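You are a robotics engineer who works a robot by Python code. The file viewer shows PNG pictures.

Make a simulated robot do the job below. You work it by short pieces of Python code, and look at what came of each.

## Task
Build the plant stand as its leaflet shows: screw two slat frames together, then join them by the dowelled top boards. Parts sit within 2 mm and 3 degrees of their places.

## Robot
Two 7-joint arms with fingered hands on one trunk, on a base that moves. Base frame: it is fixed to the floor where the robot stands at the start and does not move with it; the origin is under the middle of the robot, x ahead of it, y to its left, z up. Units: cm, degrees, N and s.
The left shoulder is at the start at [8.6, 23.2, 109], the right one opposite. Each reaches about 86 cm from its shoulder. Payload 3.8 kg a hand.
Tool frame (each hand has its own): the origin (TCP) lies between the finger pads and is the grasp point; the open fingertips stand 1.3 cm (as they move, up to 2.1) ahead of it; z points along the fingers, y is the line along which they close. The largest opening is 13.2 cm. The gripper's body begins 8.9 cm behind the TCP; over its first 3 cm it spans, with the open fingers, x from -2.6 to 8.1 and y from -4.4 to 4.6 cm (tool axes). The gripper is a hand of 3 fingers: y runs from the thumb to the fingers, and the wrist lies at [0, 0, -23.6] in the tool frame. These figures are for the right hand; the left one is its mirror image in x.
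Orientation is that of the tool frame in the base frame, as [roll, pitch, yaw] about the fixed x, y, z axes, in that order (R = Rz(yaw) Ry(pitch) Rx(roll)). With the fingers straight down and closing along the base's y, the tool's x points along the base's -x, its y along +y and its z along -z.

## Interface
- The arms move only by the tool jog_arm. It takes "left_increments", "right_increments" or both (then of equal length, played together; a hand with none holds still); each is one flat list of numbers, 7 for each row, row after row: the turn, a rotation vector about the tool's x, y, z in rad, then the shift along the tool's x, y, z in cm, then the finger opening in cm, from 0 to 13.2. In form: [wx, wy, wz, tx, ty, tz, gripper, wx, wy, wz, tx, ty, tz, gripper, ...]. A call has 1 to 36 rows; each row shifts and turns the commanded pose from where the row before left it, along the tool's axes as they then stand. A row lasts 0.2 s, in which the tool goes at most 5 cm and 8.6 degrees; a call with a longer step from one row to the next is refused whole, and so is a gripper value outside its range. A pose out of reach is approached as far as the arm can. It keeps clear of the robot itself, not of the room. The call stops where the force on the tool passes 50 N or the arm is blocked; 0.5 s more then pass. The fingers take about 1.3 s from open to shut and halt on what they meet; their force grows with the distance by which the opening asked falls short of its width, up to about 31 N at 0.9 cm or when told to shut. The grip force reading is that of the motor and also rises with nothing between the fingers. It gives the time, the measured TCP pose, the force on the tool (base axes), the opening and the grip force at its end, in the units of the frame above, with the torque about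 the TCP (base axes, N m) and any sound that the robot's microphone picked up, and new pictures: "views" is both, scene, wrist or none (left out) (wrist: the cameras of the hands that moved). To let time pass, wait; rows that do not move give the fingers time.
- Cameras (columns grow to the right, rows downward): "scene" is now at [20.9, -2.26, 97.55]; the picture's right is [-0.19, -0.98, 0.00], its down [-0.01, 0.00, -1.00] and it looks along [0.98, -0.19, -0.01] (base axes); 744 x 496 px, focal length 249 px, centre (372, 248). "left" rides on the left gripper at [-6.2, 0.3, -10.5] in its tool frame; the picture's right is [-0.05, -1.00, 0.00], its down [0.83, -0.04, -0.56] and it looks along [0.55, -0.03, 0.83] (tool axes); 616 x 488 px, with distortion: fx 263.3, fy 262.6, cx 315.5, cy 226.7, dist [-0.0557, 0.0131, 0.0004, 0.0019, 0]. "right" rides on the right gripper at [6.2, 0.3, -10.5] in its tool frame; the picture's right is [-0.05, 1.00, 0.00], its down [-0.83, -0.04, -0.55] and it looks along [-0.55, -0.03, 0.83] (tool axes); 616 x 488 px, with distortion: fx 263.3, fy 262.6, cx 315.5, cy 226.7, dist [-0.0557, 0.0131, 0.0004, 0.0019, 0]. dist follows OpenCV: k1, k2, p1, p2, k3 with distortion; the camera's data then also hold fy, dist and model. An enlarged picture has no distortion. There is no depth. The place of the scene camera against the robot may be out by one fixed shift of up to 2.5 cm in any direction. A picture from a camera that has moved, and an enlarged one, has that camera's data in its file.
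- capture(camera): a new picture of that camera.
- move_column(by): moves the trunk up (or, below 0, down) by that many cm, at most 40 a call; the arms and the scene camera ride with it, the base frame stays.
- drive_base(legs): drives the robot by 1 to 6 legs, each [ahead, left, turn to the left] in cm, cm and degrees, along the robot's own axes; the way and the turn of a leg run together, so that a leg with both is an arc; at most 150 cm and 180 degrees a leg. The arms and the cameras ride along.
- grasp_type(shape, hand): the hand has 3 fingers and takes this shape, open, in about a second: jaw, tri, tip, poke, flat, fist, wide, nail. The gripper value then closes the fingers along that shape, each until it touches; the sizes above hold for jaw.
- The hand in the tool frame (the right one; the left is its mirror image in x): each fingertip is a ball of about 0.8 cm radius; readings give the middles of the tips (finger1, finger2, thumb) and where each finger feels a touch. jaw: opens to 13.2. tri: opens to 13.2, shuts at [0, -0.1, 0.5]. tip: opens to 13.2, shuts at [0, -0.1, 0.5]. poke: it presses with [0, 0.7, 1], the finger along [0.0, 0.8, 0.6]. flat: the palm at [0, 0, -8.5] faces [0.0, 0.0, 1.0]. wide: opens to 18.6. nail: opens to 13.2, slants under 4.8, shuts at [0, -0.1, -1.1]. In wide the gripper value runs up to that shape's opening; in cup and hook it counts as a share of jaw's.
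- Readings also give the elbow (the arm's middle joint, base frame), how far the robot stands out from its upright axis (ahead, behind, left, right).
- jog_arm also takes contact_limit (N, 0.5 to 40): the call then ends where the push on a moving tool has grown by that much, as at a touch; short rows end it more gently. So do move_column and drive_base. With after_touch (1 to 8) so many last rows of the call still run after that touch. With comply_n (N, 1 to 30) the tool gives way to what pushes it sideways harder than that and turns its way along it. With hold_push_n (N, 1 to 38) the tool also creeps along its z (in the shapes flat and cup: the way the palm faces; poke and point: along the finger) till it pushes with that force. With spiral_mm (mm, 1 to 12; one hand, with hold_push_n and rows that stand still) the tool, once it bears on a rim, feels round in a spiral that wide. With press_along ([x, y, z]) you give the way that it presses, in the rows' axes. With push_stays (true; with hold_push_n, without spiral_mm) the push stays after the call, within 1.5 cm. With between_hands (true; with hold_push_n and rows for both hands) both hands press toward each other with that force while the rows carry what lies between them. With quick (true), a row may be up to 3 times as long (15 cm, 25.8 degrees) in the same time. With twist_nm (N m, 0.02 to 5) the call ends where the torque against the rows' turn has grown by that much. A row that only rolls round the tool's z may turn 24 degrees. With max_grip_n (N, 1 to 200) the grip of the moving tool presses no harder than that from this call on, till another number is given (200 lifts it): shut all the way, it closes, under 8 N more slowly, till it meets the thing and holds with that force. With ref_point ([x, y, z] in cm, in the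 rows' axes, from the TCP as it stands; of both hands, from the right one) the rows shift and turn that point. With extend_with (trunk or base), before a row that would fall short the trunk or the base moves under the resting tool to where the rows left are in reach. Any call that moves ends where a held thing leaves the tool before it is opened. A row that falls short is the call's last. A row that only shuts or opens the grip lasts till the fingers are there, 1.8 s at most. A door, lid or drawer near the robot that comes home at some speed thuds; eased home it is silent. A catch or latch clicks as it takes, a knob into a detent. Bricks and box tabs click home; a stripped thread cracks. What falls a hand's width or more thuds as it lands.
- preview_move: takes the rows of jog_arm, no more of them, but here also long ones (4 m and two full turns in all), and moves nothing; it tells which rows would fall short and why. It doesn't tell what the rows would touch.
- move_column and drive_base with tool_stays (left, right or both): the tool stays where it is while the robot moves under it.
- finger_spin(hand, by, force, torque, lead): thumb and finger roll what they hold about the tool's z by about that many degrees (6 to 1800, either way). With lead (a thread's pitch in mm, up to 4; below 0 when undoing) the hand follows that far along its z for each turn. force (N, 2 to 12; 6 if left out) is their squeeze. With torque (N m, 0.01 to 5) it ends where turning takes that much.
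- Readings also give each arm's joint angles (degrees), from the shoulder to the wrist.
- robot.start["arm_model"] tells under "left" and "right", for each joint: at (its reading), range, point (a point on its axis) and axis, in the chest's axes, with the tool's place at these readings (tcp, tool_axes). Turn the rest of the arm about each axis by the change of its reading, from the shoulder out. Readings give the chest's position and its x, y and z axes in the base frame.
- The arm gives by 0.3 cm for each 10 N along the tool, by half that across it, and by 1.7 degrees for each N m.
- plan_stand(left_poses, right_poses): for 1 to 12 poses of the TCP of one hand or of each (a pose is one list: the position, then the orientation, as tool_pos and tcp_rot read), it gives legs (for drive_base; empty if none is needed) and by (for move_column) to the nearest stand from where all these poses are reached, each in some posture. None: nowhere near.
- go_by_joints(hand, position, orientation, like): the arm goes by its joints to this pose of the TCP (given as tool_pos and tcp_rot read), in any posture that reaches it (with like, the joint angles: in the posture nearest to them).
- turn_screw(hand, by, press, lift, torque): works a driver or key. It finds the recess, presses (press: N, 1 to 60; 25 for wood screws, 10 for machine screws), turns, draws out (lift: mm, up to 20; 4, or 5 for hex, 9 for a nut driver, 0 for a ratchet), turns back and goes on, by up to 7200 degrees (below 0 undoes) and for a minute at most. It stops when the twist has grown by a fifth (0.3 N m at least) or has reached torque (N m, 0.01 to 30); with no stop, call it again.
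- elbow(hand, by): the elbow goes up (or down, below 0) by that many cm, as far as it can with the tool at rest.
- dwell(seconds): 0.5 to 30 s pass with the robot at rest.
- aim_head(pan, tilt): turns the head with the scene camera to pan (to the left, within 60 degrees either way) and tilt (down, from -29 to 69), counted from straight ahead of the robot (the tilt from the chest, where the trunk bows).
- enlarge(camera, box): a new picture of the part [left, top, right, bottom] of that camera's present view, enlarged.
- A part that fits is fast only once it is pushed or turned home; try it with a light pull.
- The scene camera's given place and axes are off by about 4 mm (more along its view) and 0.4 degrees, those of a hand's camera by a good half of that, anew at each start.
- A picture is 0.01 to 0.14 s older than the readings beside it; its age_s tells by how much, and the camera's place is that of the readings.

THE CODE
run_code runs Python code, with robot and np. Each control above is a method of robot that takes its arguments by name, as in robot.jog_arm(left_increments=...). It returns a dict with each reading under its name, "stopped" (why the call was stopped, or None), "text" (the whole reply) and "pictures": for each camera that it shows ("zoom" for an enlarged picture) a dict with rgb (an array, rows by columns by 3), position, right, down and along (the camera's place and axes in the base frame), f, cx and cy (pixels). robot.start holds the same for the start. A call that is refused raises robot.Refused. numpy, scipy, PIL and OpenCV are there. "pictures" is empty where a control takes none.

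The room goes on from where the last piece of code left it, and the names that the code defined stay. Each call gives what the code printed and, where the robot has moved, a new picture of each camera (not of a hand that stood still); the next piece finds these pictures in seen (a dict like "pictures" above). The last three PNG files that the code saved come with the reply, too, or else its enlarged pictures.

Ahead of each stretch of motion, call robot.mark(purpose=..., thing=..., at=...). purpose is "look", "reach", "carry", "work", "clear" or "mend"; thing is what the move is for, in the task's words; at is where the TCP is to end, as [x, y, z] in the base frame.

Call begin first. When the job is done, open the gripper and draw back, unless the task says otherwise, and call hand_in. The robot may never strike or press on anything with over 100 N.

Request:
begin()

```text
The code runs in /workdir/runs/start0.
time_s: 0.0
left_tool_pos: [43.93, 1.8, 111.27]
left_tcp_rot: [-180.0, 0.0, -179.8]
left_force: [-0.9, -0.2, -0.2]
left_wrist_torque: [0.0, -0.02, 0.02]
left_grip_width: 13.17
left_grasp_force: 0.0
left_shape: jaw
left_fingertips: [[-1.17, 7.37, 0.5], [1.23, 7.46, 0.55], [0.03, -7.53, 0.39]]
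left_joint angles: [138.4, 45.2, -64.2, 87.9, -64.1, 110.0, -8.9]
left_elbow: [37.07, 28.71, 123.61]
right_tool_pos: [27.99, -33.86, 115.07]
right_tcp_rot: [179.9, 0.1, 180.0]
right_force: [0.1, 0.4, -0.1]
right_wrist_torque: [-0.04, -0.01, 0.0]
right_grip_width: 13.18
right_grasp_force: 0.0
right_shape: jaw
right_fingertips: [[1.23, 7.42, 0.45], [-1.2, 7.41, 0.49], [-0.02, -7.47, 0.35]]
right_joint angles: [63.9, 123.8, 9.3, 113.6, -39.1, 115.0, 135.9]
right_elbow: [8.35, -51.09, 123.85]
trunk travel left (down, up): [-37.5, 10.7]
robot x, y, heading: [0.14, 0.1, -0.1]
stands out: [52.6, 28.0, 35.4, 59.1]
chest position: [4.08, -0.03, 107.34]
chest axes: [[0.8929, 0.0, -0.4503], [0.0, 1.0, 0.0], [0.4503, 0.0, 0.8929]]
head pan, tilt: [-11.2, 0.3]
at 0 s; pictures: scene, right, left
```

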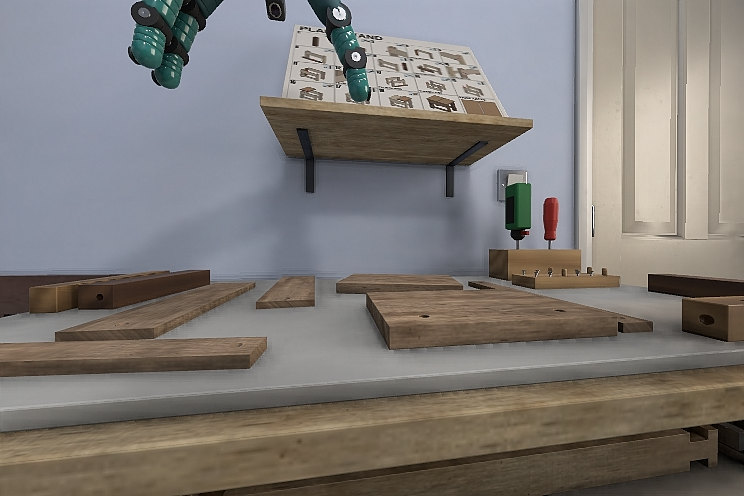

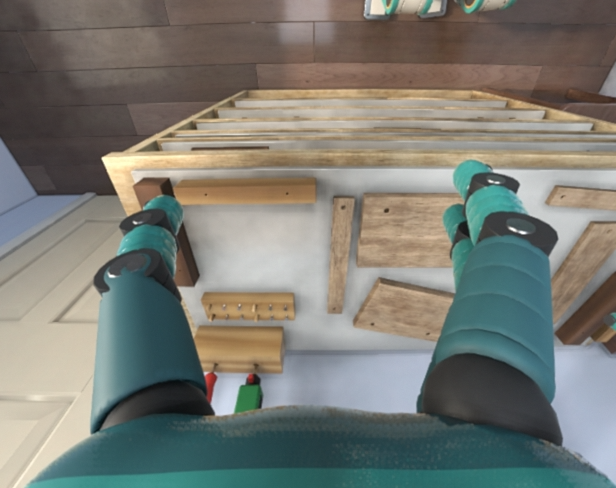

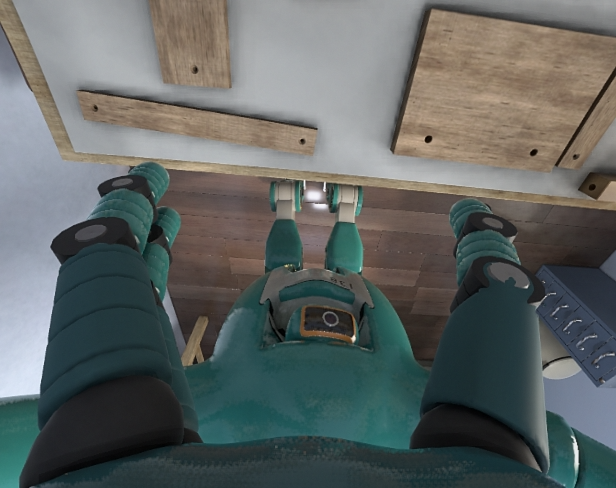

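```python
from PIL import Image
import json
print(robot.start.keys())
print(robot.start['text'] if 'text' in robot.start else '')
print(robot.start['arm_model'])
for k,v in robot.start['pictures'].items():
    print(k,{a:(b if a!='rgb' else b.shape) for a,b in v.items()})
r=robot.enlarge(camera='scene',box=[270,10,520,130])
z=r['pictures']['zoom']; print(z['rgb'].shape)
Image.fromarray(z['rgb']).save('z1.png')
```

```text
dict_keys(['stopped', 'text', 'time_s', 'left_tool_pos', 'left_tcp_rot', 'left_force', 'left_wrist_torque', 'left_grip_width', 'left_grasp_force', 'left_shape', 'left_fingertips', 'left_joint angles', 'left_elbow', 'right_tool_pos', 'right_tcp_rot', 'right_force', 'right_wrist_torque', 'right_grip_width', 'right_grasp_force', 'right_shape', 'right_fingertips', 'right_joint angles', 'right_elbow', 'trunk travel left (down, up)', 'robot x, y, heading', 'stands out', 'chest position', 'chest axes', 'head pan, tilt', 'pictures', 'arm_model'])
time_s: 0.0
left_tool_pos: [43.93, 1.8, 111.27]
left_tcp_rot: [-180.0, 0.0, -179.8]
left_force: [-0.9, -0.2, -0.2]
left_wrist_torque: [0.0, -0.02, 0.02]
left_grip_width: 13.17
left_grasp_force: 0.0
left_shape: jaw
left_fingertips: [[-1.17, 7.37, 0.5], [1.23, 7.46, 0.55], [0.03, -7.53, 0.39]]
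left_joint angles: [138.4, 45.2, -64.2, 87.9, -64.1, 110.0, -8.9]
left_elbow: [37.07, 28.71, 123.61]
right_tool_pos: [27.99, -33.86, 115.07]
right_tcp_rot: [179.9, 0.1, 180.0]
right_force: [0.1, 0.4, -0.1]
right_wrist_torque: [-0.04, -0.01, 0.0]
right_grip_width: 13.18
right_grasp_force: 0.0
right_shape: jaw
right_fingertips: [[1.23, 7.42, 0.45], [-1.2, 7.41, 0.49], [-0.02, -7.47, 0.35]]
right_joint angles: [63.9, 123.8, 9.3, 113.6, -39.1, 115.0, 135.9]
right_elbow: [8.35, -51.09, 123.85]
trunk travel left (down, up): [-37.5, 10.7]
robot x, y, heading: [0.14, 0.1, -0.1]
stands out: [52.6, 28.0, 35.4, 59.1]
chest position: [4.08, -0.03, 107.34]
chest axes: [[0.8929, 0.0, -0.4503], [0.0, 1.0, 0.0], [0.4503, 0.0, 0.8929]]
head pan, tilt: [-11.2, 0.3]
{'left': {'at': [138.4, 45.19, -64.18, 87.92, -64.07, 109.97, -8.86], 'range': [[-66.0, 170.0], [-23.0, 147.0], [-147.0, 147.0], [2.0, 144.0], [-164.0, 164.0], [-115.0, 115.0], [-172.0, 172.0]], 'point': [[2.0, 17.39, 0.0], [3.35, 23.24, 3.41], [9.02, 25.69, 10.85], [22.12, 28.63, 29.23], [23.63, 20.64, 35.0], [23.15, 1.85, 42.51], [25.62, 1.85, 37.6]], 'axis': [[0.0, -0.9553, -0.2955], [-0.7478, -0.1962, 0.6342], [-0.5862, -0.2534, -0.7696], [0.8089, -0.236, -0.5384], [0.0239, 0.9283, -0.371], [0.882, 0.1551, 0.4449], [-0.4504, 0.0005, 0.8928]], 'slides': [False, False, False, False, False, False, False], 'tcp': [33.79, 1.84, 21.41], 'tool_axes': [[-0.8928, -0.0011, -0.4504], [-0.0008, 1.0, -0.001], [0.4504, -0.0005, -0.8928]]}, 'right': {'at': [63.93, 123.83, 9.34, 113.58, -39.06, 115.01, 135.85], 'range': [[-66.0, 170.0], [-23.0, 147.0], [-147.0, 147.0], [2.0, 144.0], [-164.0, 164.0], [-115.0, 115.0], [-172.0, 172.0]], 'point': [[2.0, -17.39, 0.0], [3.83, -23.95, 1.09], [1.35, -32.45, 4.99], [-3.59, -51.3, 16.75], [-0.39, -47.1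, 25.21], [7.14, -33.94, 38.61], [9.63, -33.94, 33.7]], 'axis': [[0.0, -0.9553, 0.2955], [-0.4395, -0.2654, -0.8581], [-0.2572, -0.8782, 0.4034], [-0.9205, 0.3496, 0.1743], [0.3724, 0.6505, 0.662], [-0.6403, 0.6964, -0.3241], [0.4514, -0.0002, -0.8923]], 'slides': [False, False, False, False, False, False, False], 'tcp': [17.81, -33.94, 17.52], 'tool_axes': [[-0.8923, -0.0001, -0.4514], [0.0, 1.0, -0.0002], [0.4514, -0.0002, -0.8923]]}}
scene {'position': array([20.9 , -2.26, 97.55]), 'right': array([-0.1946, -0.9809,  0.    ]), 'down': array([-0.0057,  0.0011, -1.    ]), 'along': array([ 0.9809, -0.1946, -0.0058]), 'f': 249.3, 'cx': 372.0, 'cy': 248.0, 'age_s': 0.029, 'rgb': (496, 744, 3)}
right {'position': array([ 21.66, -33.56, 125.5 ]), 'right': array([ 5.030e-02,  9.988e-01, -6.000e-04]), 'down': array([ 0.8302, -0.0415,  0.5559]), 'along': array([ 0.5552, -0.0284, -0.8312]), 'f': 263.3, 'cx': 315.5, 'cy': 226.7, 'fy': 262.6, 'dist': array([-0.0557,  0.0131,  0.0004,  0.0019,  0.    ]), 'model': 'radial', 'age_s': 0.039, 'rgb': (488, 616, 3)}
left {'position': array([ 50.05,   2.08, 121.89]), 'right': array([ 5.190e-02, -9.987e-01,  7.000e-04]), 'down': array([-0.8308, -0.0427,  0.5549]), 'along': array([-0.5541, -0.0293, -0.8319]), 'f': 263.3, 'cx': 315.5, 'cy': 226.7, 'fy': 262.6, 'dist': array([-0.0557,  0.0131,  0.0004,  0.0019,  0.    ]), 'model': 'radial', 'age_s': 0.051, 'rgb': (488, 616, 3)}
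(496, 744, 3)
at 0 s; pictures: z1.png
```

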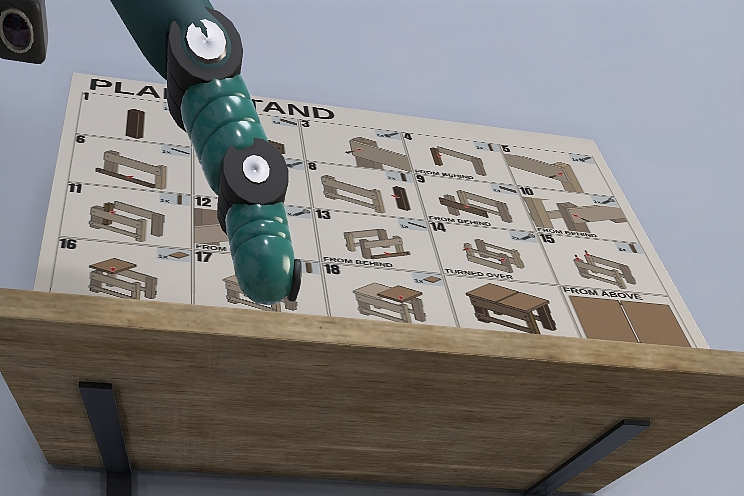

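```python
def zoom(cam,box,name=None):
    r=robot.enlarge(camera=cam,box=list(box))
    z=r['pictures']['zoom']
    if name: Image.fromarray(z['rgb']).save(name)
    return z
z=zoom('scene',[280,25,380,115],'z1.png')
z=zoom('scene',[360,35,450,115],'z2.png')
z=zoom('scene',[420,40,515,120],'z3.png')
print({a:(b if a!='rgb' else b.shape) for a,b in z.items()})
```

```text
{'position': array([20.9 , -2.26, 97.55]), 'right': array([-0.1946, -0.9809,  0.    ]), 'down': array([-0.0057,  0.0011, -1.    ]), 'along': array([ 0.9809, -0.1946, -0.0058]), 'f': 1545.8, 'cx': -220.1, 'cy': 1289.6, 'age_s': 0.029, 'rgb': (496, 744, 3)}
at 0 s; pictures: z1.png, z2.png, z3.png
```

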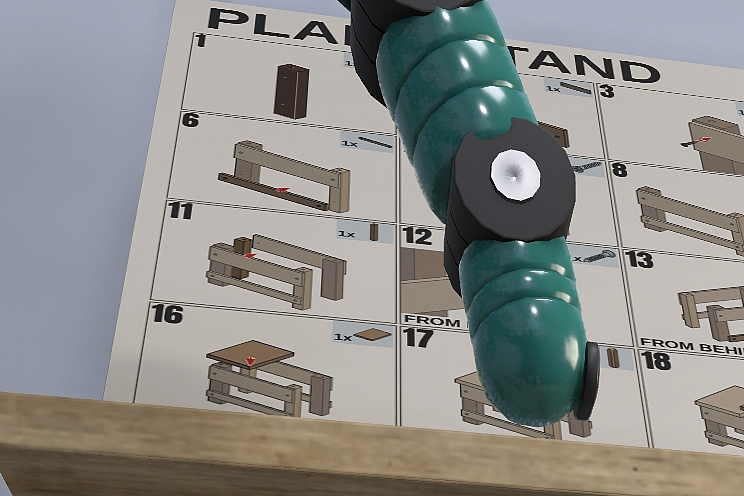

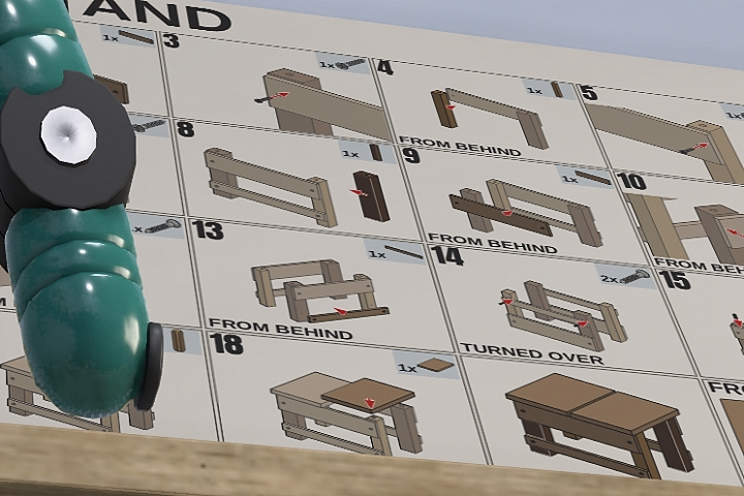

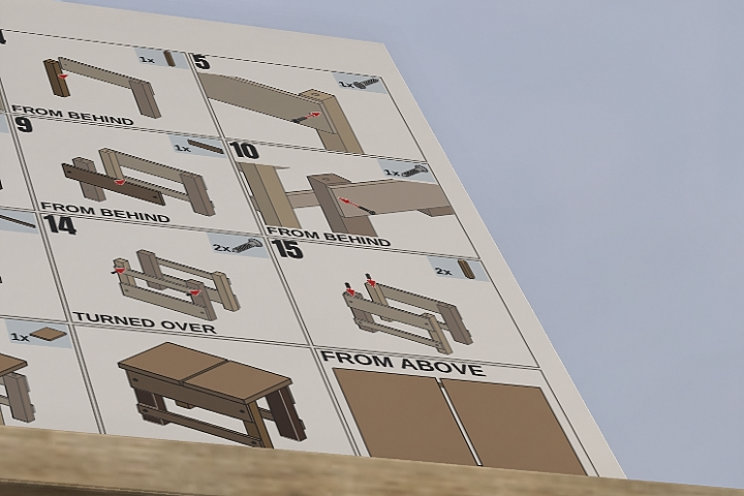

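```python
z=zoom('right',[120,160,360,400],'z1.png')
z=zoom('right',[180,280,310,400],'z2.png')
z=zoom('scene',[480,160,630,300],'z3.png')
```

```text
at 0 s; pictures: z1.png, z2.png, z3.png
```

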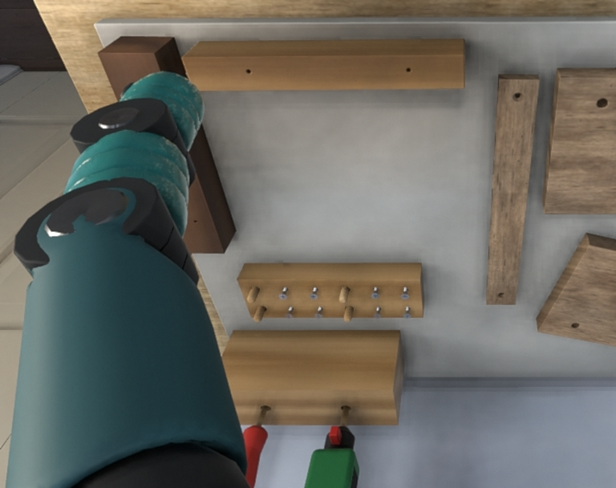

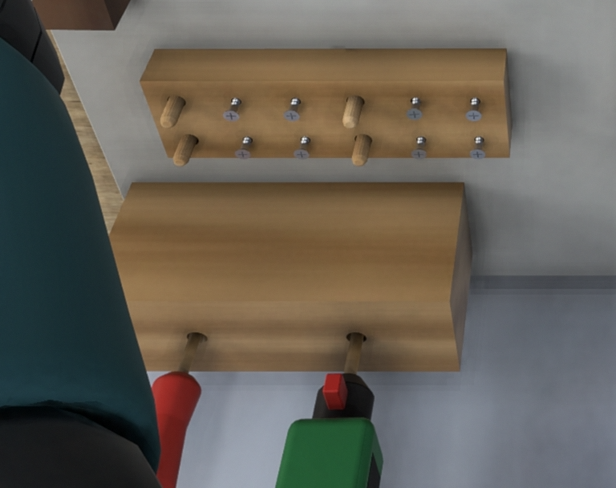

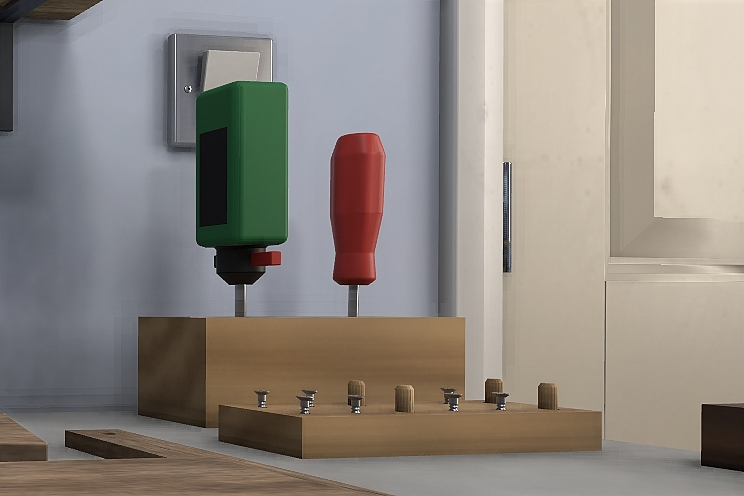

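```python
import cv2
from scipy.spatial.transform import Rotation as Rot
np.set_printoptions(precision=2,suppress=True,linewidth=150)
def ray(p,u,v):
    if 'dist' in p and p['dist'] is not None:
        K=np.array([[p['f'],0,p['cx']],[0,p.get('fy',p['f']),p['cy']],[0,0,1]])
        x,y=cv2.undistortPoints(np.array([[[u,v]]],float),K,np.array(p['dist'],float))[0,0]
    else:
        x=(u-p['cx'])/p['f']; y=(v-p['cy'])/p.get('fy',p['f'])
    d=x*np.array(p['right'])+y*np.array(p['down'])+np.array(p['along'])
    return np.array(p['position'],float),d/np.linalg.norm(d)
def onz(p,u,v,z):
    o,d=ray(p,u,v); return o+d*(z-o[2])/d[2]
def proj(p,X):
    X=np.atleast_2d(X)-np.array(p['position'])
    c=np.stack([X@np.array(p['right']),X@np.array(p['down']),X@np.array(p['along'])],1)
    x=c[:,0]/c[:,2]; y=c[:,1]/c[:,2]
    if 'dist' in p and p['dist'] is not None:
        k1,k2,p1,p2,k3=p['dist']; r2=x*x+y*y; s=1+k1*r2+k2*r2*r2+k3*r2**3
        x,y=x*s+2*p1*x*y+p2*(r2+2*x*x), y*s+p1*(r2+2*y*y)+2*p2*x*y
    return np.stack([p['cx']+p['f']*x,p['cy']+p.get('fy',p['f'])*y],1)
def tri(*obs):
    A=np.zeros((3,3));b=np.zeros(3);R=[]
    for p,u,v in obs:
        o,d=ray(p,u,v);M=np.eye(3)-np.outer(d,d);A+=M;b+=M@o;R.append((o,M))
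    X=np.linalg.solve(A,b)
    return X,[round(float(np.linalg.norm(M@(X-o))),3) for o,M in R]
S0=robot.start['pictures']
zA=zoom('scene',[0,240,300,440],'z1.png')
zB=zoom('right',[460,150,616,360],'z2.png')
zC=zoom('left',[380,0,616,210],'z3.png')
```

```text
at 0 s; pictures: z1.png, z2.png, z3.png
```

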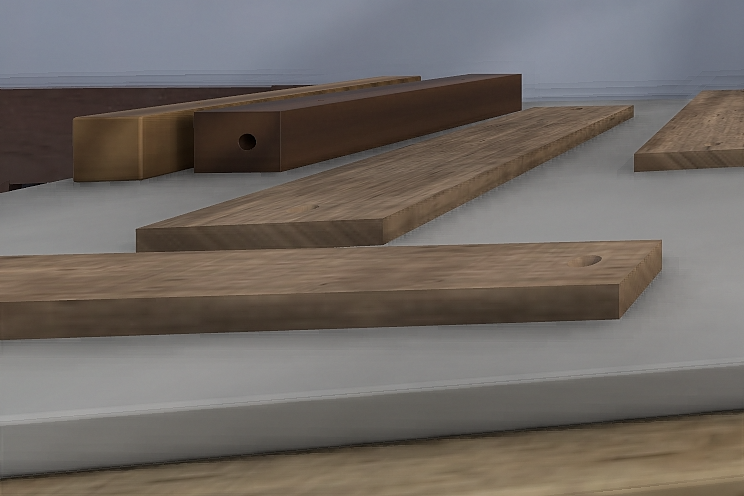

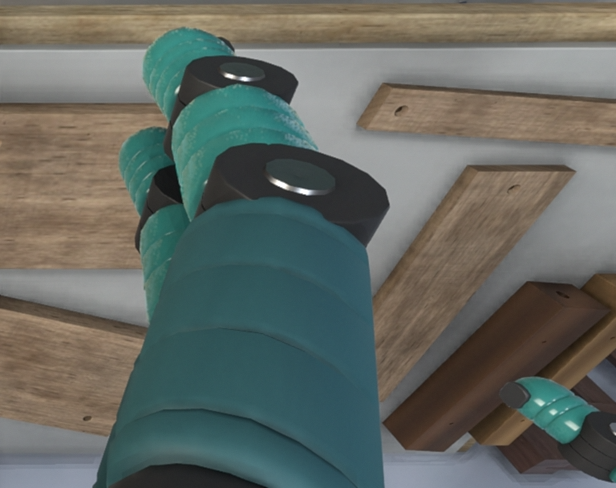

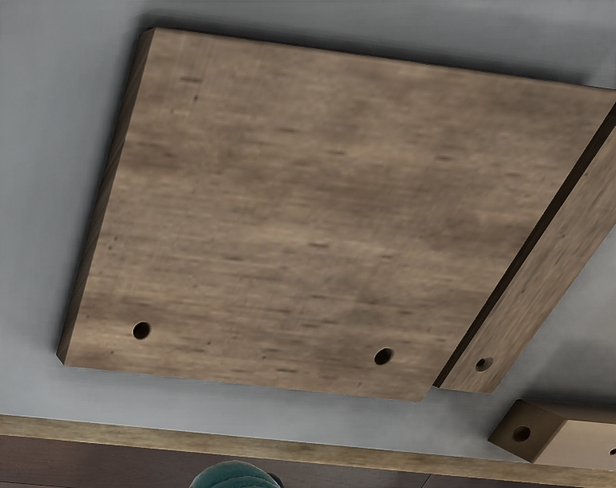

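```python
zD=zoom('scene',[360,280,510,380],'z1.png')
zE=zoom('scene',[520,270,670,370],'z2.png')
zF=zoom('right',[320,180,460,350],'z3.png')
print(tri((zC,141,331),(S0['scene'],425,317)))
print(tri((zC,384,356),(S0['scene'],560,311),(S0['right'],386,210)))
print(tri((zC,384,356),(S0['right'],386,210)))
print(tri((zA,590,260),(zB,400,111),(S0['left'],302,141)))
```

```text
(array([ 42.42, -11.48,  91.06]), [0.019, 0.019])
(array([ 41.59, -24.56,  91.48]), [0.321, 0.644, 0.528])
(array([ 41.88, -24.21,  91.78]), [0.165, 0.165])
(array([41.29,  3.58, 90.31]), [0.436, 0.265, 0.373])
at 0 s; pictures: z1.png, z2.png, z3.png
```

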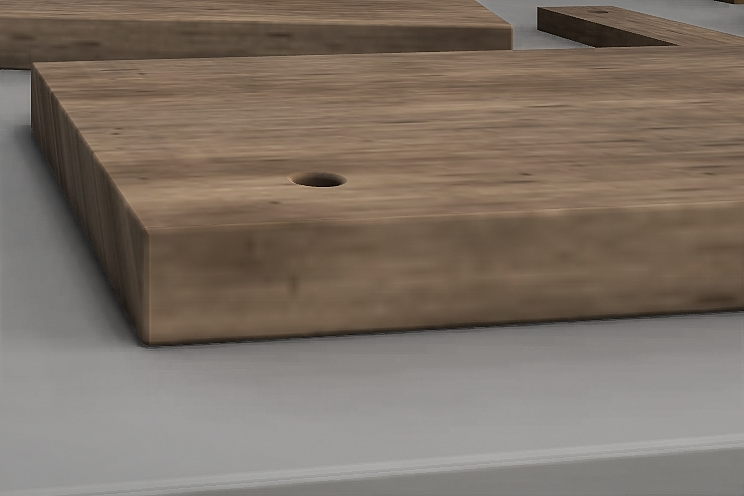

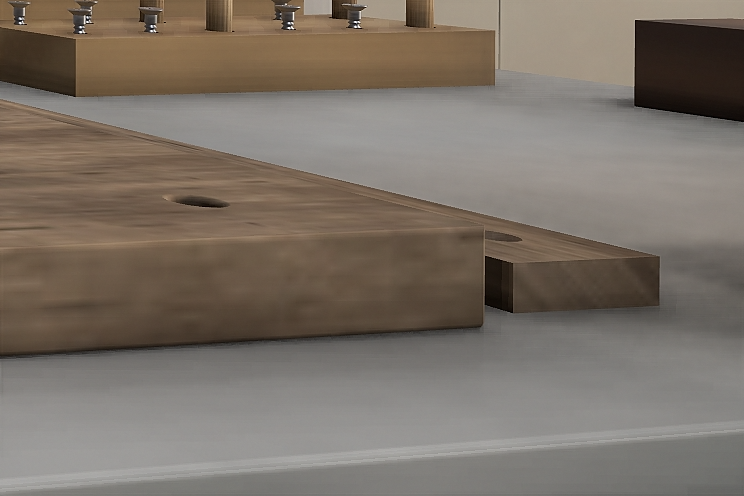

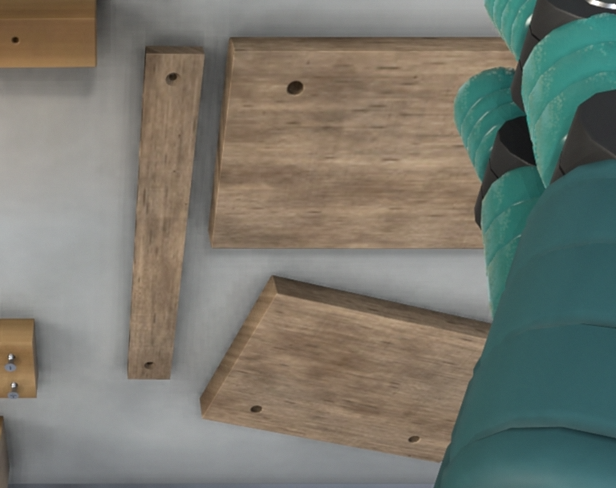

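```python
robot.mark(purpose='look',thing='leaflet and parts on the bench',at=[43.9,1.8,122])
r=robot.move_column(by=10.7)
print(r['text'])
c=robot.capture(camera='scene')
print({a:(b if a!='rgb' else b.shape) for a,b in c['pictures']['scene'].items()})
```

```text
time_s: 1.9
left_tool_pos: [44.18, 1.75, 121.65]
left_tcp_rot: [-180.0, -0.1, -179.8]
left_force: [0.1, 0.1, -0.3]
left_wrist_torque: [0.0, -0.01, -0.02]
left_grip_width: 13.17
left_grasp_force: 0.1
left_shape: jaw
left_fingertips: [[-1.17, 7.37, 0.5], [1.23, 7.46, 0.55], [0.03, -7.53, 0.39]]
left_joint angles: [115.5, 35.7, -60.9, 74.2, -72.2, 111.9, -20.1]
left_elbow: [31.82, 26.71, 133.25]
right_tool_pos: [28.14, -34.02, 125.44]
right_tcp_rot: [179.9, -0.3, -179.9]
right_force: [0.6, 0.3, 0.6]
right_wrist_torque: [0.03, 0.0, 0.0]
right_grip_width: 13.18
right_grasp_force: 0.1
right_shape: jaw
right_fingertips: [[1.23, 7.42, 0.45], [-1.2, 7.41, 0.49], [-0.02, -7.47, 0.35]]
right_joint angles: [21.1, 143.8, 7.3, 105.2, -32.4, 94.6, 110.9]
right_elbow: [0.14, -43.18, 144.46]
trunk travel left (down, up): [-48.2, 0.0]
robot x, y, heading: [0.15, 0.1, -0.1]
stands out: [53.0, 28.0, 33.7, 50.7]
chest position: [-1.56, -0.02, 118.29]
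chest axes: [[0.992, 0.0001, -0.1262], [-0.0001, 1.0, 0.0001], [0.1262, -0.0001, 0.992]]
head pan, tilt: [-11.2, 0.3]
{'position': array([ 22.42,  -2.27, 111.47]), 'right': array([-0.19, -0.98,  0.  ]), 'down': array([-0.01,  0.  , -1.  ]), 'along': array([ 0.98, -0.19, -0.01]), 'f': 249.3, 'cx': 372.0, 'cy': 248.0, 'age_s': 0.041, 'rgb': (496, 744, 3)}
at 2 s; pictures: scene, right, left
```

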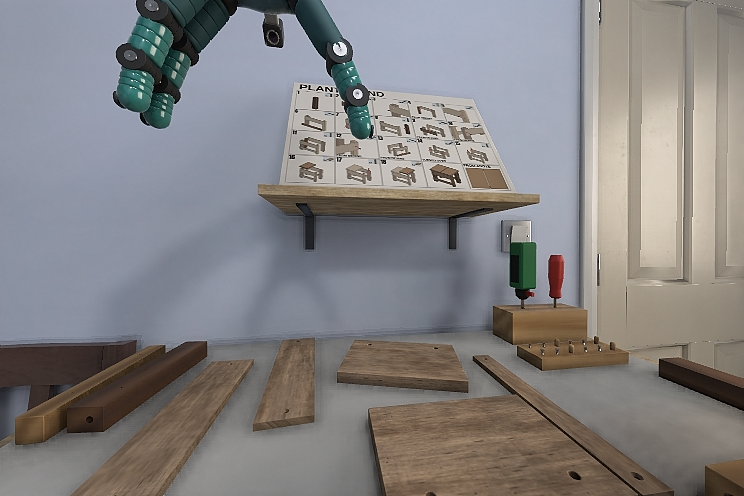

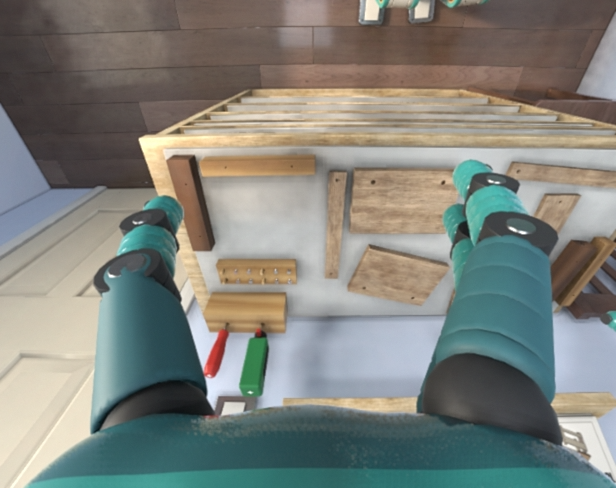

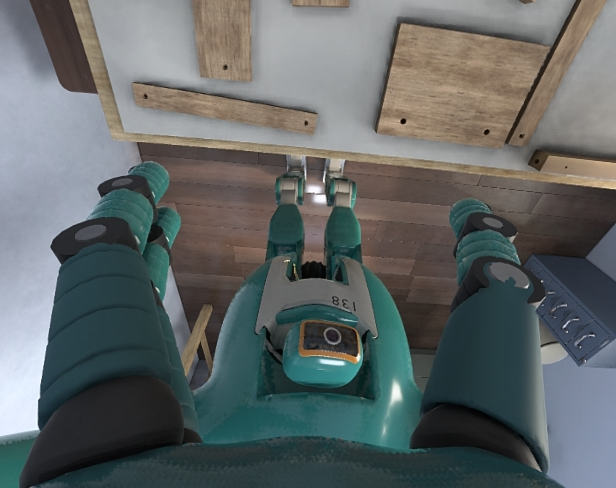

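```python
S1=dict(seen)
zL=zoom('scene',[275,70,525,200],'z1.png')
La=zoom('scene',[285,80,385,150],'z2.png')
Lb=zoom('scene',[280,130,390,190],'z3.png')
```

```text
at 2 s; pictures: z1.png, z2.png, z3.png
```

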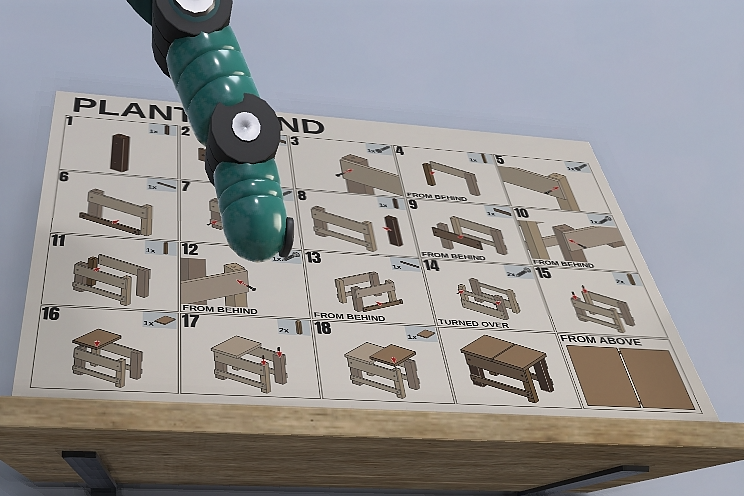

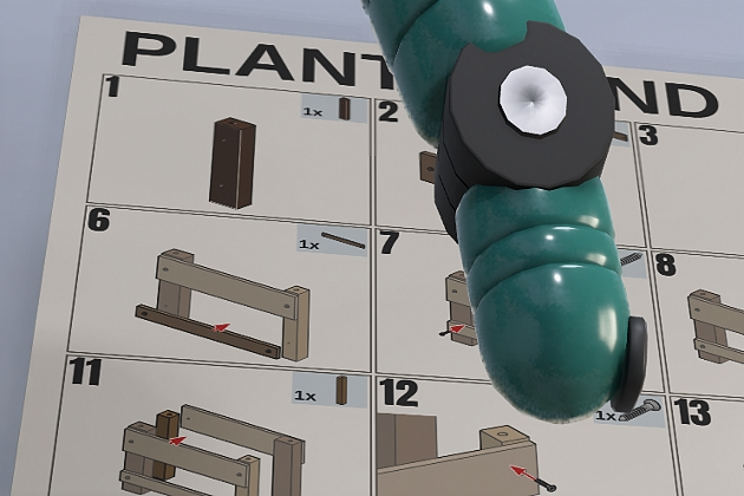

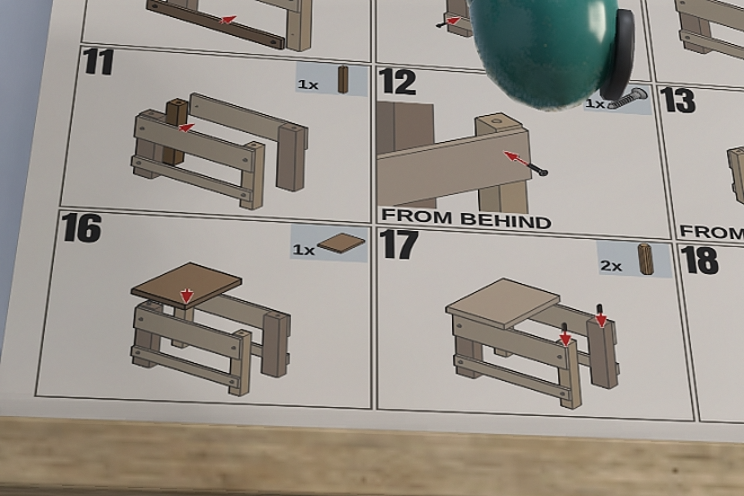

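```python
cs=[(65,116),(589,163),(703,413),(30,388)]
D=[ray(zL,*c)[1] for c in cs]
# parallelogram: a*D0 + c*D2 = b*D1 + d*D3
sol=np.linalg.solve(np.stack([D[1],-D[2],D[3]],1),D[0])
P=[D[0],sol[0]*D[1],sol[1]*D[2],sol[2]*D[3]]
ex=P[1]-P[0]; ey=P[3]-P[0]
print(np.linalg.norm(ex),np.linalg.norm(ey),ex@ey/np.linalg.norm(ex)/np.linalg.norm(ey))
W=2400;H=int(W*np.linalg.norm(ey)/np.linalg.norm(ex))
uu,vv=np.meshgrid(np.linspace(-0.01,1.01,W),np.linspace(-0.01,1.01,H))
XX=(zL['position']+P[0]+uu[...,None]*ex+vv[...,None]*ey).reshape(-1,3)
out=np.zeros((H,W,3),np.uint8)
for box in [[285,80,385,147],[360,85,460,152],[420,90,520,157],[275,130,375,197],[350,130,450,197],[425,130,525,197]]:
    z=zoom('scene',box)
    uv=proj(z,XX).reshape(H,W,2).astype(np.float32)
    m=(uv[...,0]>2)&(uv[...,0]<741)&(uv[...,1]>2)&(uv[...,1]<493)
    im=cv2.remap(z['rgb'],uv[...,0],uv[...,1],cv2.INTER_CUBIC)
    out[m]=im[m]
LEAF=out
Image.fromarray(out[:H//2+10,:int(W*.61)]).save('z1.png')
Image.fromarray(out[:H//2+10,int(W*.39):]).save('z2.png')
Image.fromarray(out[H//2-10:,int(W*.39):]).save('z3.png')
Image.fromarray(out).save('leaf.png')
Image.fromarray(out[H//2-10:,:int(W*.61)]).save('z3.png')
print(W,H)
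```

```text
0.6226353573984003 0.40491547356189583 0.0013478666644538967
2400 1560
at 2 s; pictures: z1.png, z2.png, z3.png
```

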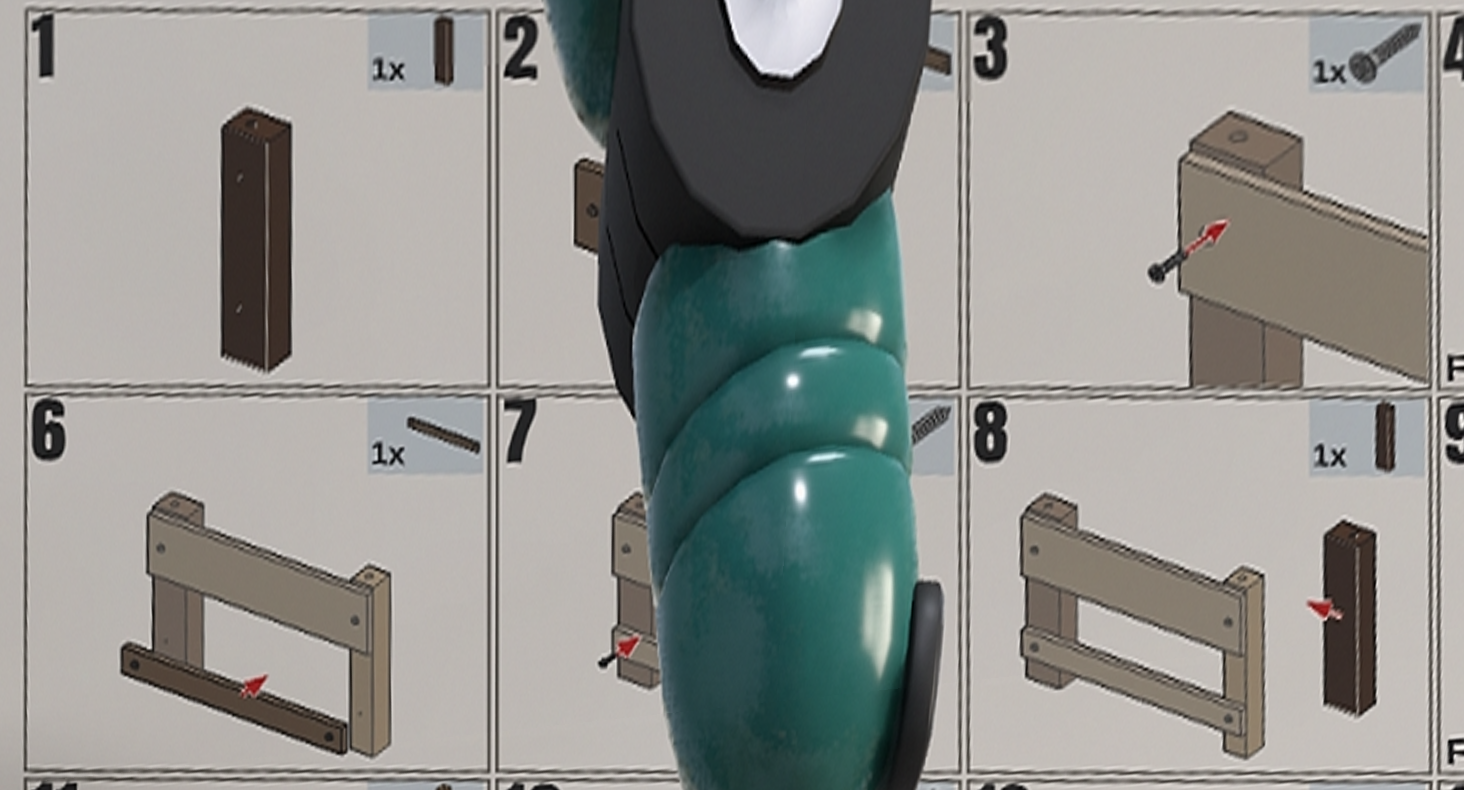

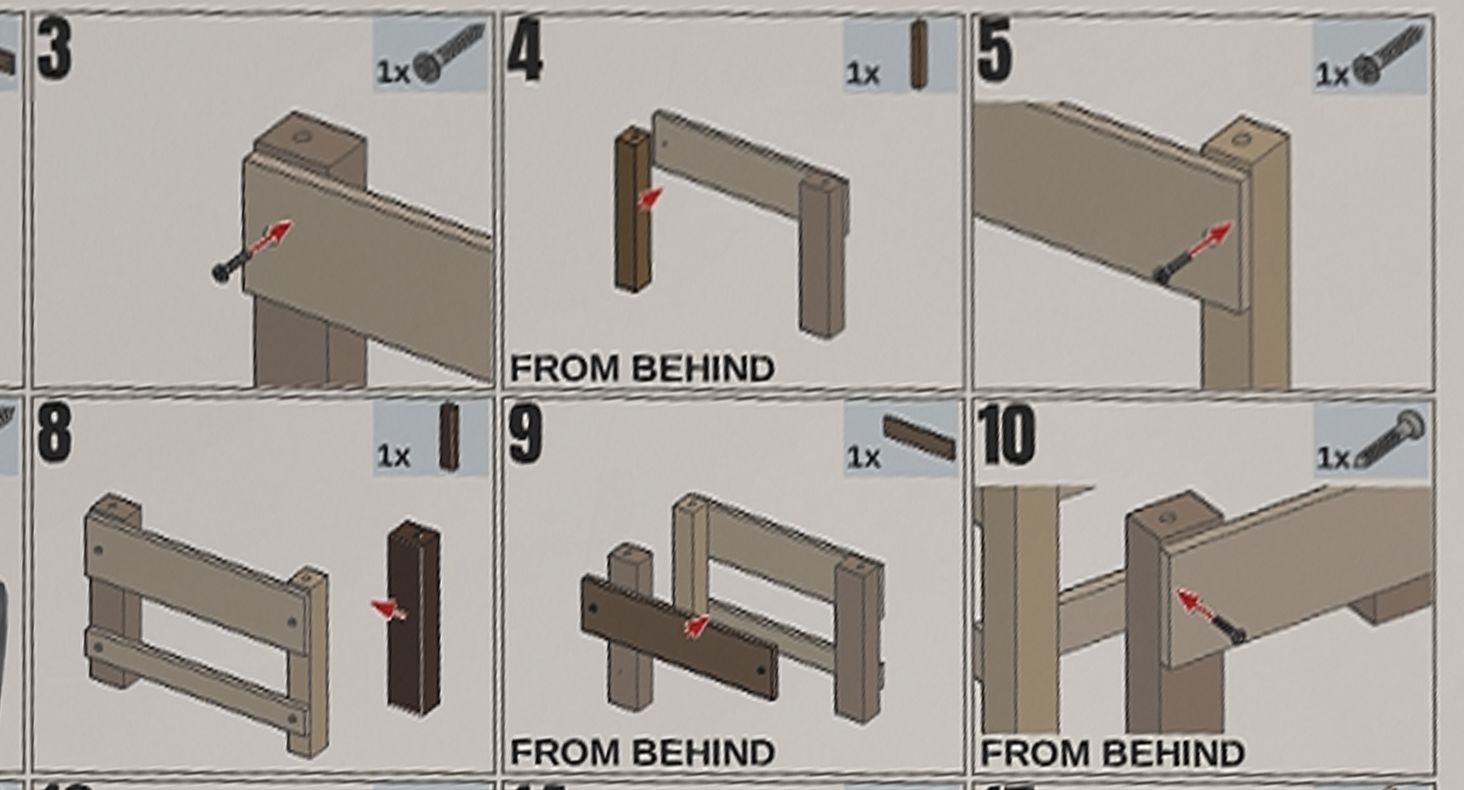

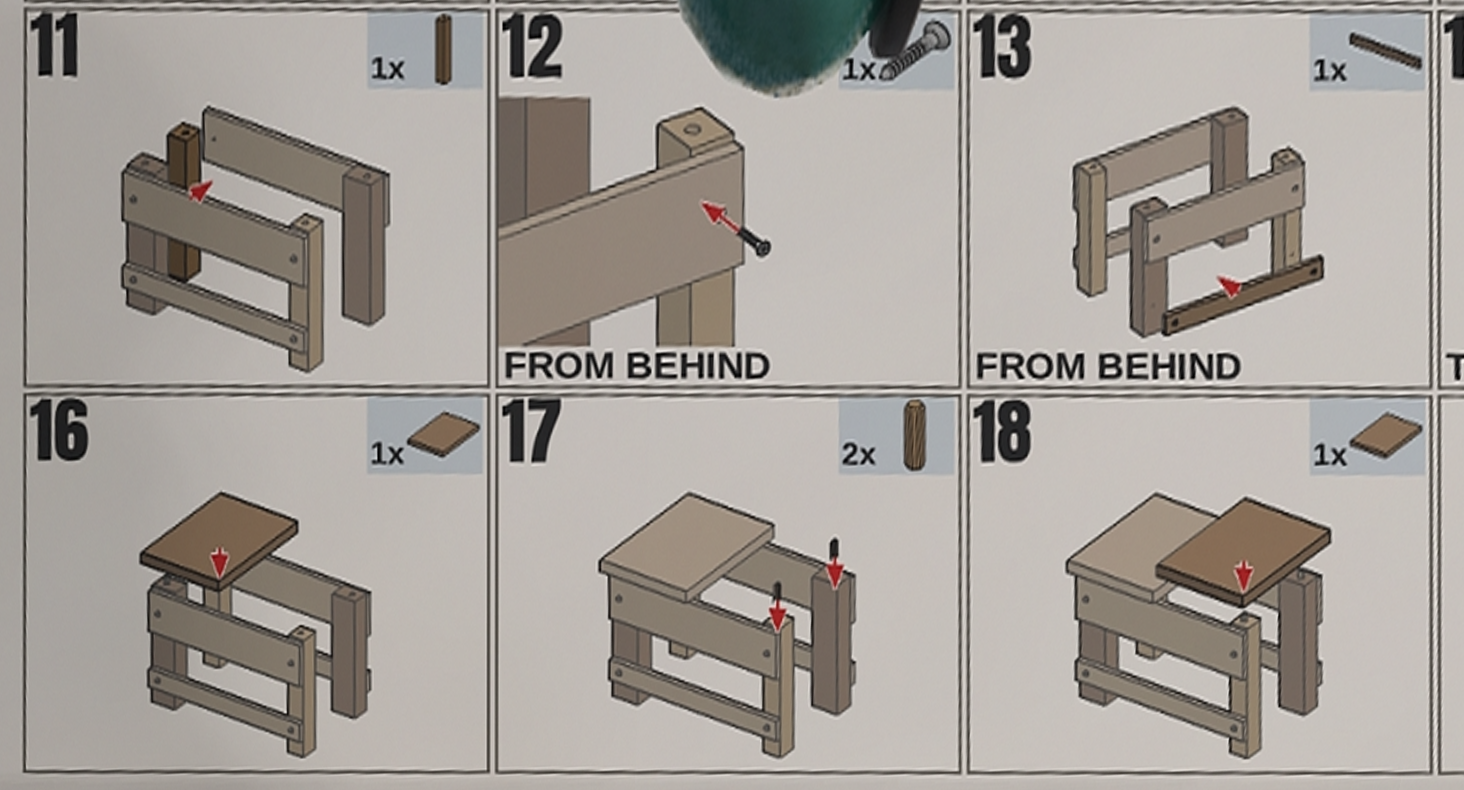

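```python
Image.fromarray(LEAF[H//2-10:,int(W*.39):]).save('z1.png')
zG=zoom('scene',[0,320,260,493],'z2.png')
zH=zoom('right',[150,130,360,297],'z3.png')
```

```text
at 2 s; pictures: z1.png, z2.png, z3.png
```

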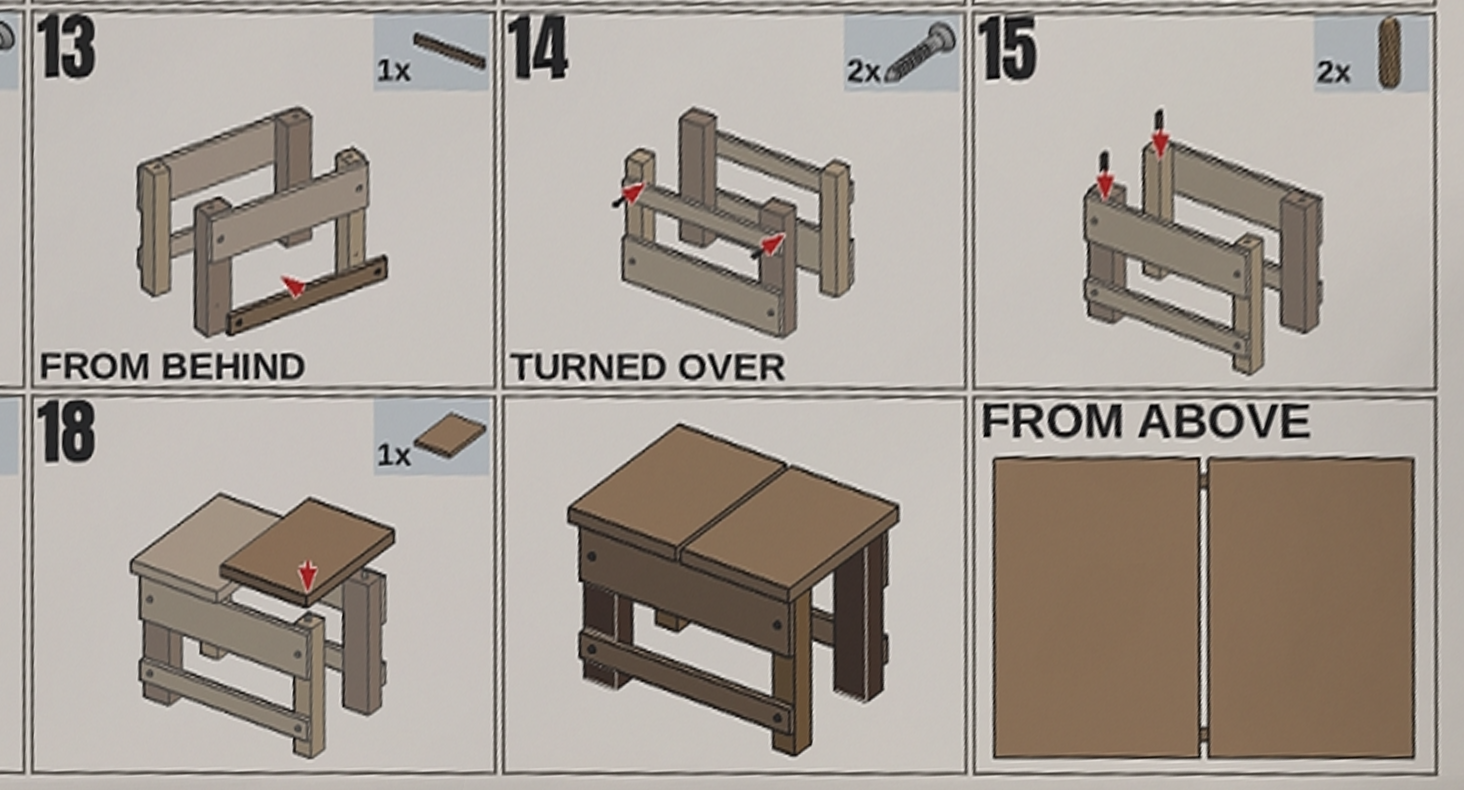

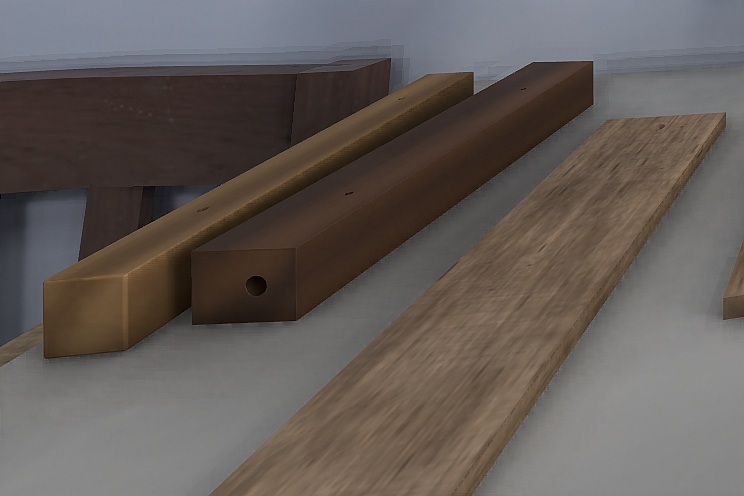

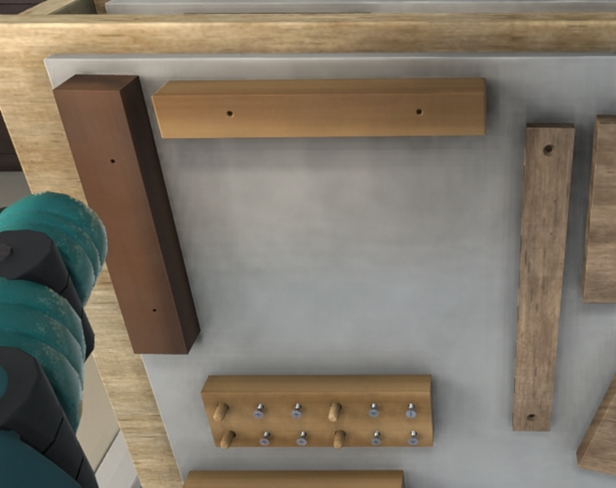

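```python
def tiles(cam,box,mag=4):
    w,h=(744,496) if cam=='scene' else (616,488)
    tw,th=w/mag,h/mag
    nx=max(1,int(np.ceil((box[2]-box[0])/(tw*0.9)))); ny=max(1,int(np.ceil((box[3]-box[1])/(th*0.9))))
    xs=np.linspace(box[0],max(box[0],box[2]-tw),nx); ys=np.linspace(box[1],max(box[1],box[3]-th),ny)
    T=[]
    for y in ys:
        for x in xs:
            x=min(x,w-tw);y=min(y,h-th)
            T.append(zoom(cam,[float(x),float(y),float(x+tw),float(y+th)]))
    return T
def ortho(T,xr,yr,z,ppc=10):
    # picture: up = +x, left = +y
    xs=xr[1]-(np.arange(int((xr[1]-xr[0])*ppc))+.5)/ppc; ys=yr[1]-(np.arange(int((yr[1]-yr[0])*ppc))+.5)/ppc
    Y,X=np.meshgrid(ys,xs); Pn=np.stack([X,Y,np.full_like(X,z)],-1).reshape(-1,3)
    out=np.zeros(X.shape+(3,),np.uint8); best=np.full(X.shape,-1e9)
    for p in T:
        h,w=p['rgb'].shape[:2]
        uv=proj(p,Pn).reshape(X.shape+(2,)).astype(np.float32)
        fr=((Pn-p['position'])@p['along']).reshape(X.shape)>0
        sc=np.minimum(np.minimum(uv[...,0],w-1-uv[...,0]),np.minimum(uv[...,1],h-1-uv[...,1]))
        m=(sc>0)&(sc>best)&fr
        im=cv2.remap(p['rgb'],uv[...,0],uv[...,1],cv2.INTER_LINEAR)
        out[m]=im[m]; best[m]=sc[m]
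    return out
def grid(img,xr,yr,ppc,step=5):
    img=img.copy()
    for x in np.arange(np.ceil(xr[0]/step)*step,xr[1],step):
        v=int((xr[1]-x)*ppc); cv2.line(img,(0,v),(12,v),(255,255,0),1); cv2.putText(img,'%g'%x,(14,v+4),0,0.4,(255,255,0),1)
        for y in np.arange(np.ceil(yr[0]/step)*step,yr[1],step):
            u=int((yr[1]-y)*ppc); cv2.drawMarker(img,(u,v),(255,0,0),cv2.MARKER_CROSS,5,1)
    for y in np.arange(np.ceil(yr[0]/step)*step,yr[1],step):
        u=int((yr[1]-y)*ppc); cv2.putText(img,'%g'%y,(u-10,12),0,0.4,(255,255,0),1)
    return img
import time
t=time.time()
V={}
V['r1']=tiles('right',[140,130,616,400],4)
V['l1']=tiles('left',[90,0,616,190],4)
V['s1']=tiles('scene',[0,230,744,496],4)
print(time.time()-t)
robot.mark(purpose='look',thing='parts on the bench',at=[44.2,1.8,121.7])
r=robot.aim_head(pan=-22,tilt=36)
print(r['text'])
print({a:(b if a!='rgb' else b.shape) for a,b in r['pictures']['scene'].items()})
```

```text
22.924012184143066
time_s: 3.3
left_tool_pos: [43.96, 1.75, 121.92]
left_tcp_rot: [-180.0, 0.1, -179.8]
left_force: [-0.4, -0.3, 0.1]
left_wrist_torque: [0.01, 0.01, 0.0]
left_grip_width: 13.17
left_grasp_force: 0.0
left_shape: jaw
left_fingertips: [[-1.17, 7.37, 0.5], [1.23, 7.46, 0.55], [0.03, -7.53, 0.39]]
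left_joint angles: [115.7, 35.8, -60.8, 74.3, -72.1, 111.9, -20.0]
left_elbow: [31.84, 26.48, 133.42]
right_tool_pos: [28.02, -33.9, 125.62]
right_tcp_rot: [180.0, -0.1, -179.9]
right_force: [0.6, 0.3, 0.4]
right_wrist_torque: [-0.03, 0.0, 0.0]
right_grip_width: 13.18
right_grasp_force: 0.3
right_shape: jaw
right_fingertips: [[1.23, 7.42, 0.45], [-1.2, 7.41, 0.49], [-0.02, -7.47, 0.35]]
right_joint angles: [21.3, 143.8, 7.3, 105.4, -32.5, 94.6, 111.0]
right_elbow: [-0.19, -43.07, 144.43]
trunk travel left (down, up): [-48.2, 0.0]
robot x, y, heading: [0.14, 0.1, -0.1]
stands out: [52.6, 28.0, 33.7, 50.7]
chest position: [-1.78, 0.05, 118.29]
chest axes: [[0.9923, 0.0, -0.1235], [0.0, 1.0, 0.0], [0.1235, 0.0, 0.9923]]
head pan, tilt: [-21.9, 36.0]
{'position': array([ 20.91,  -4.06, 104.31]), 'right': array([-0.37, -0.93,  0.  ]), 'down': array([-0.54,  0.22, -0.81]), 'along': array([ 0.75, -0.3 , -0.59]), 'f': 249.3, 'cx': 372.0, 'cy': 248.0, 'age_s': 0.034, 'rgb': (496, 744, 3)}
at 3 s; pictures: scene, right, left, 061_zoom.png, 062_zoom.png, 063_zoom.png
```

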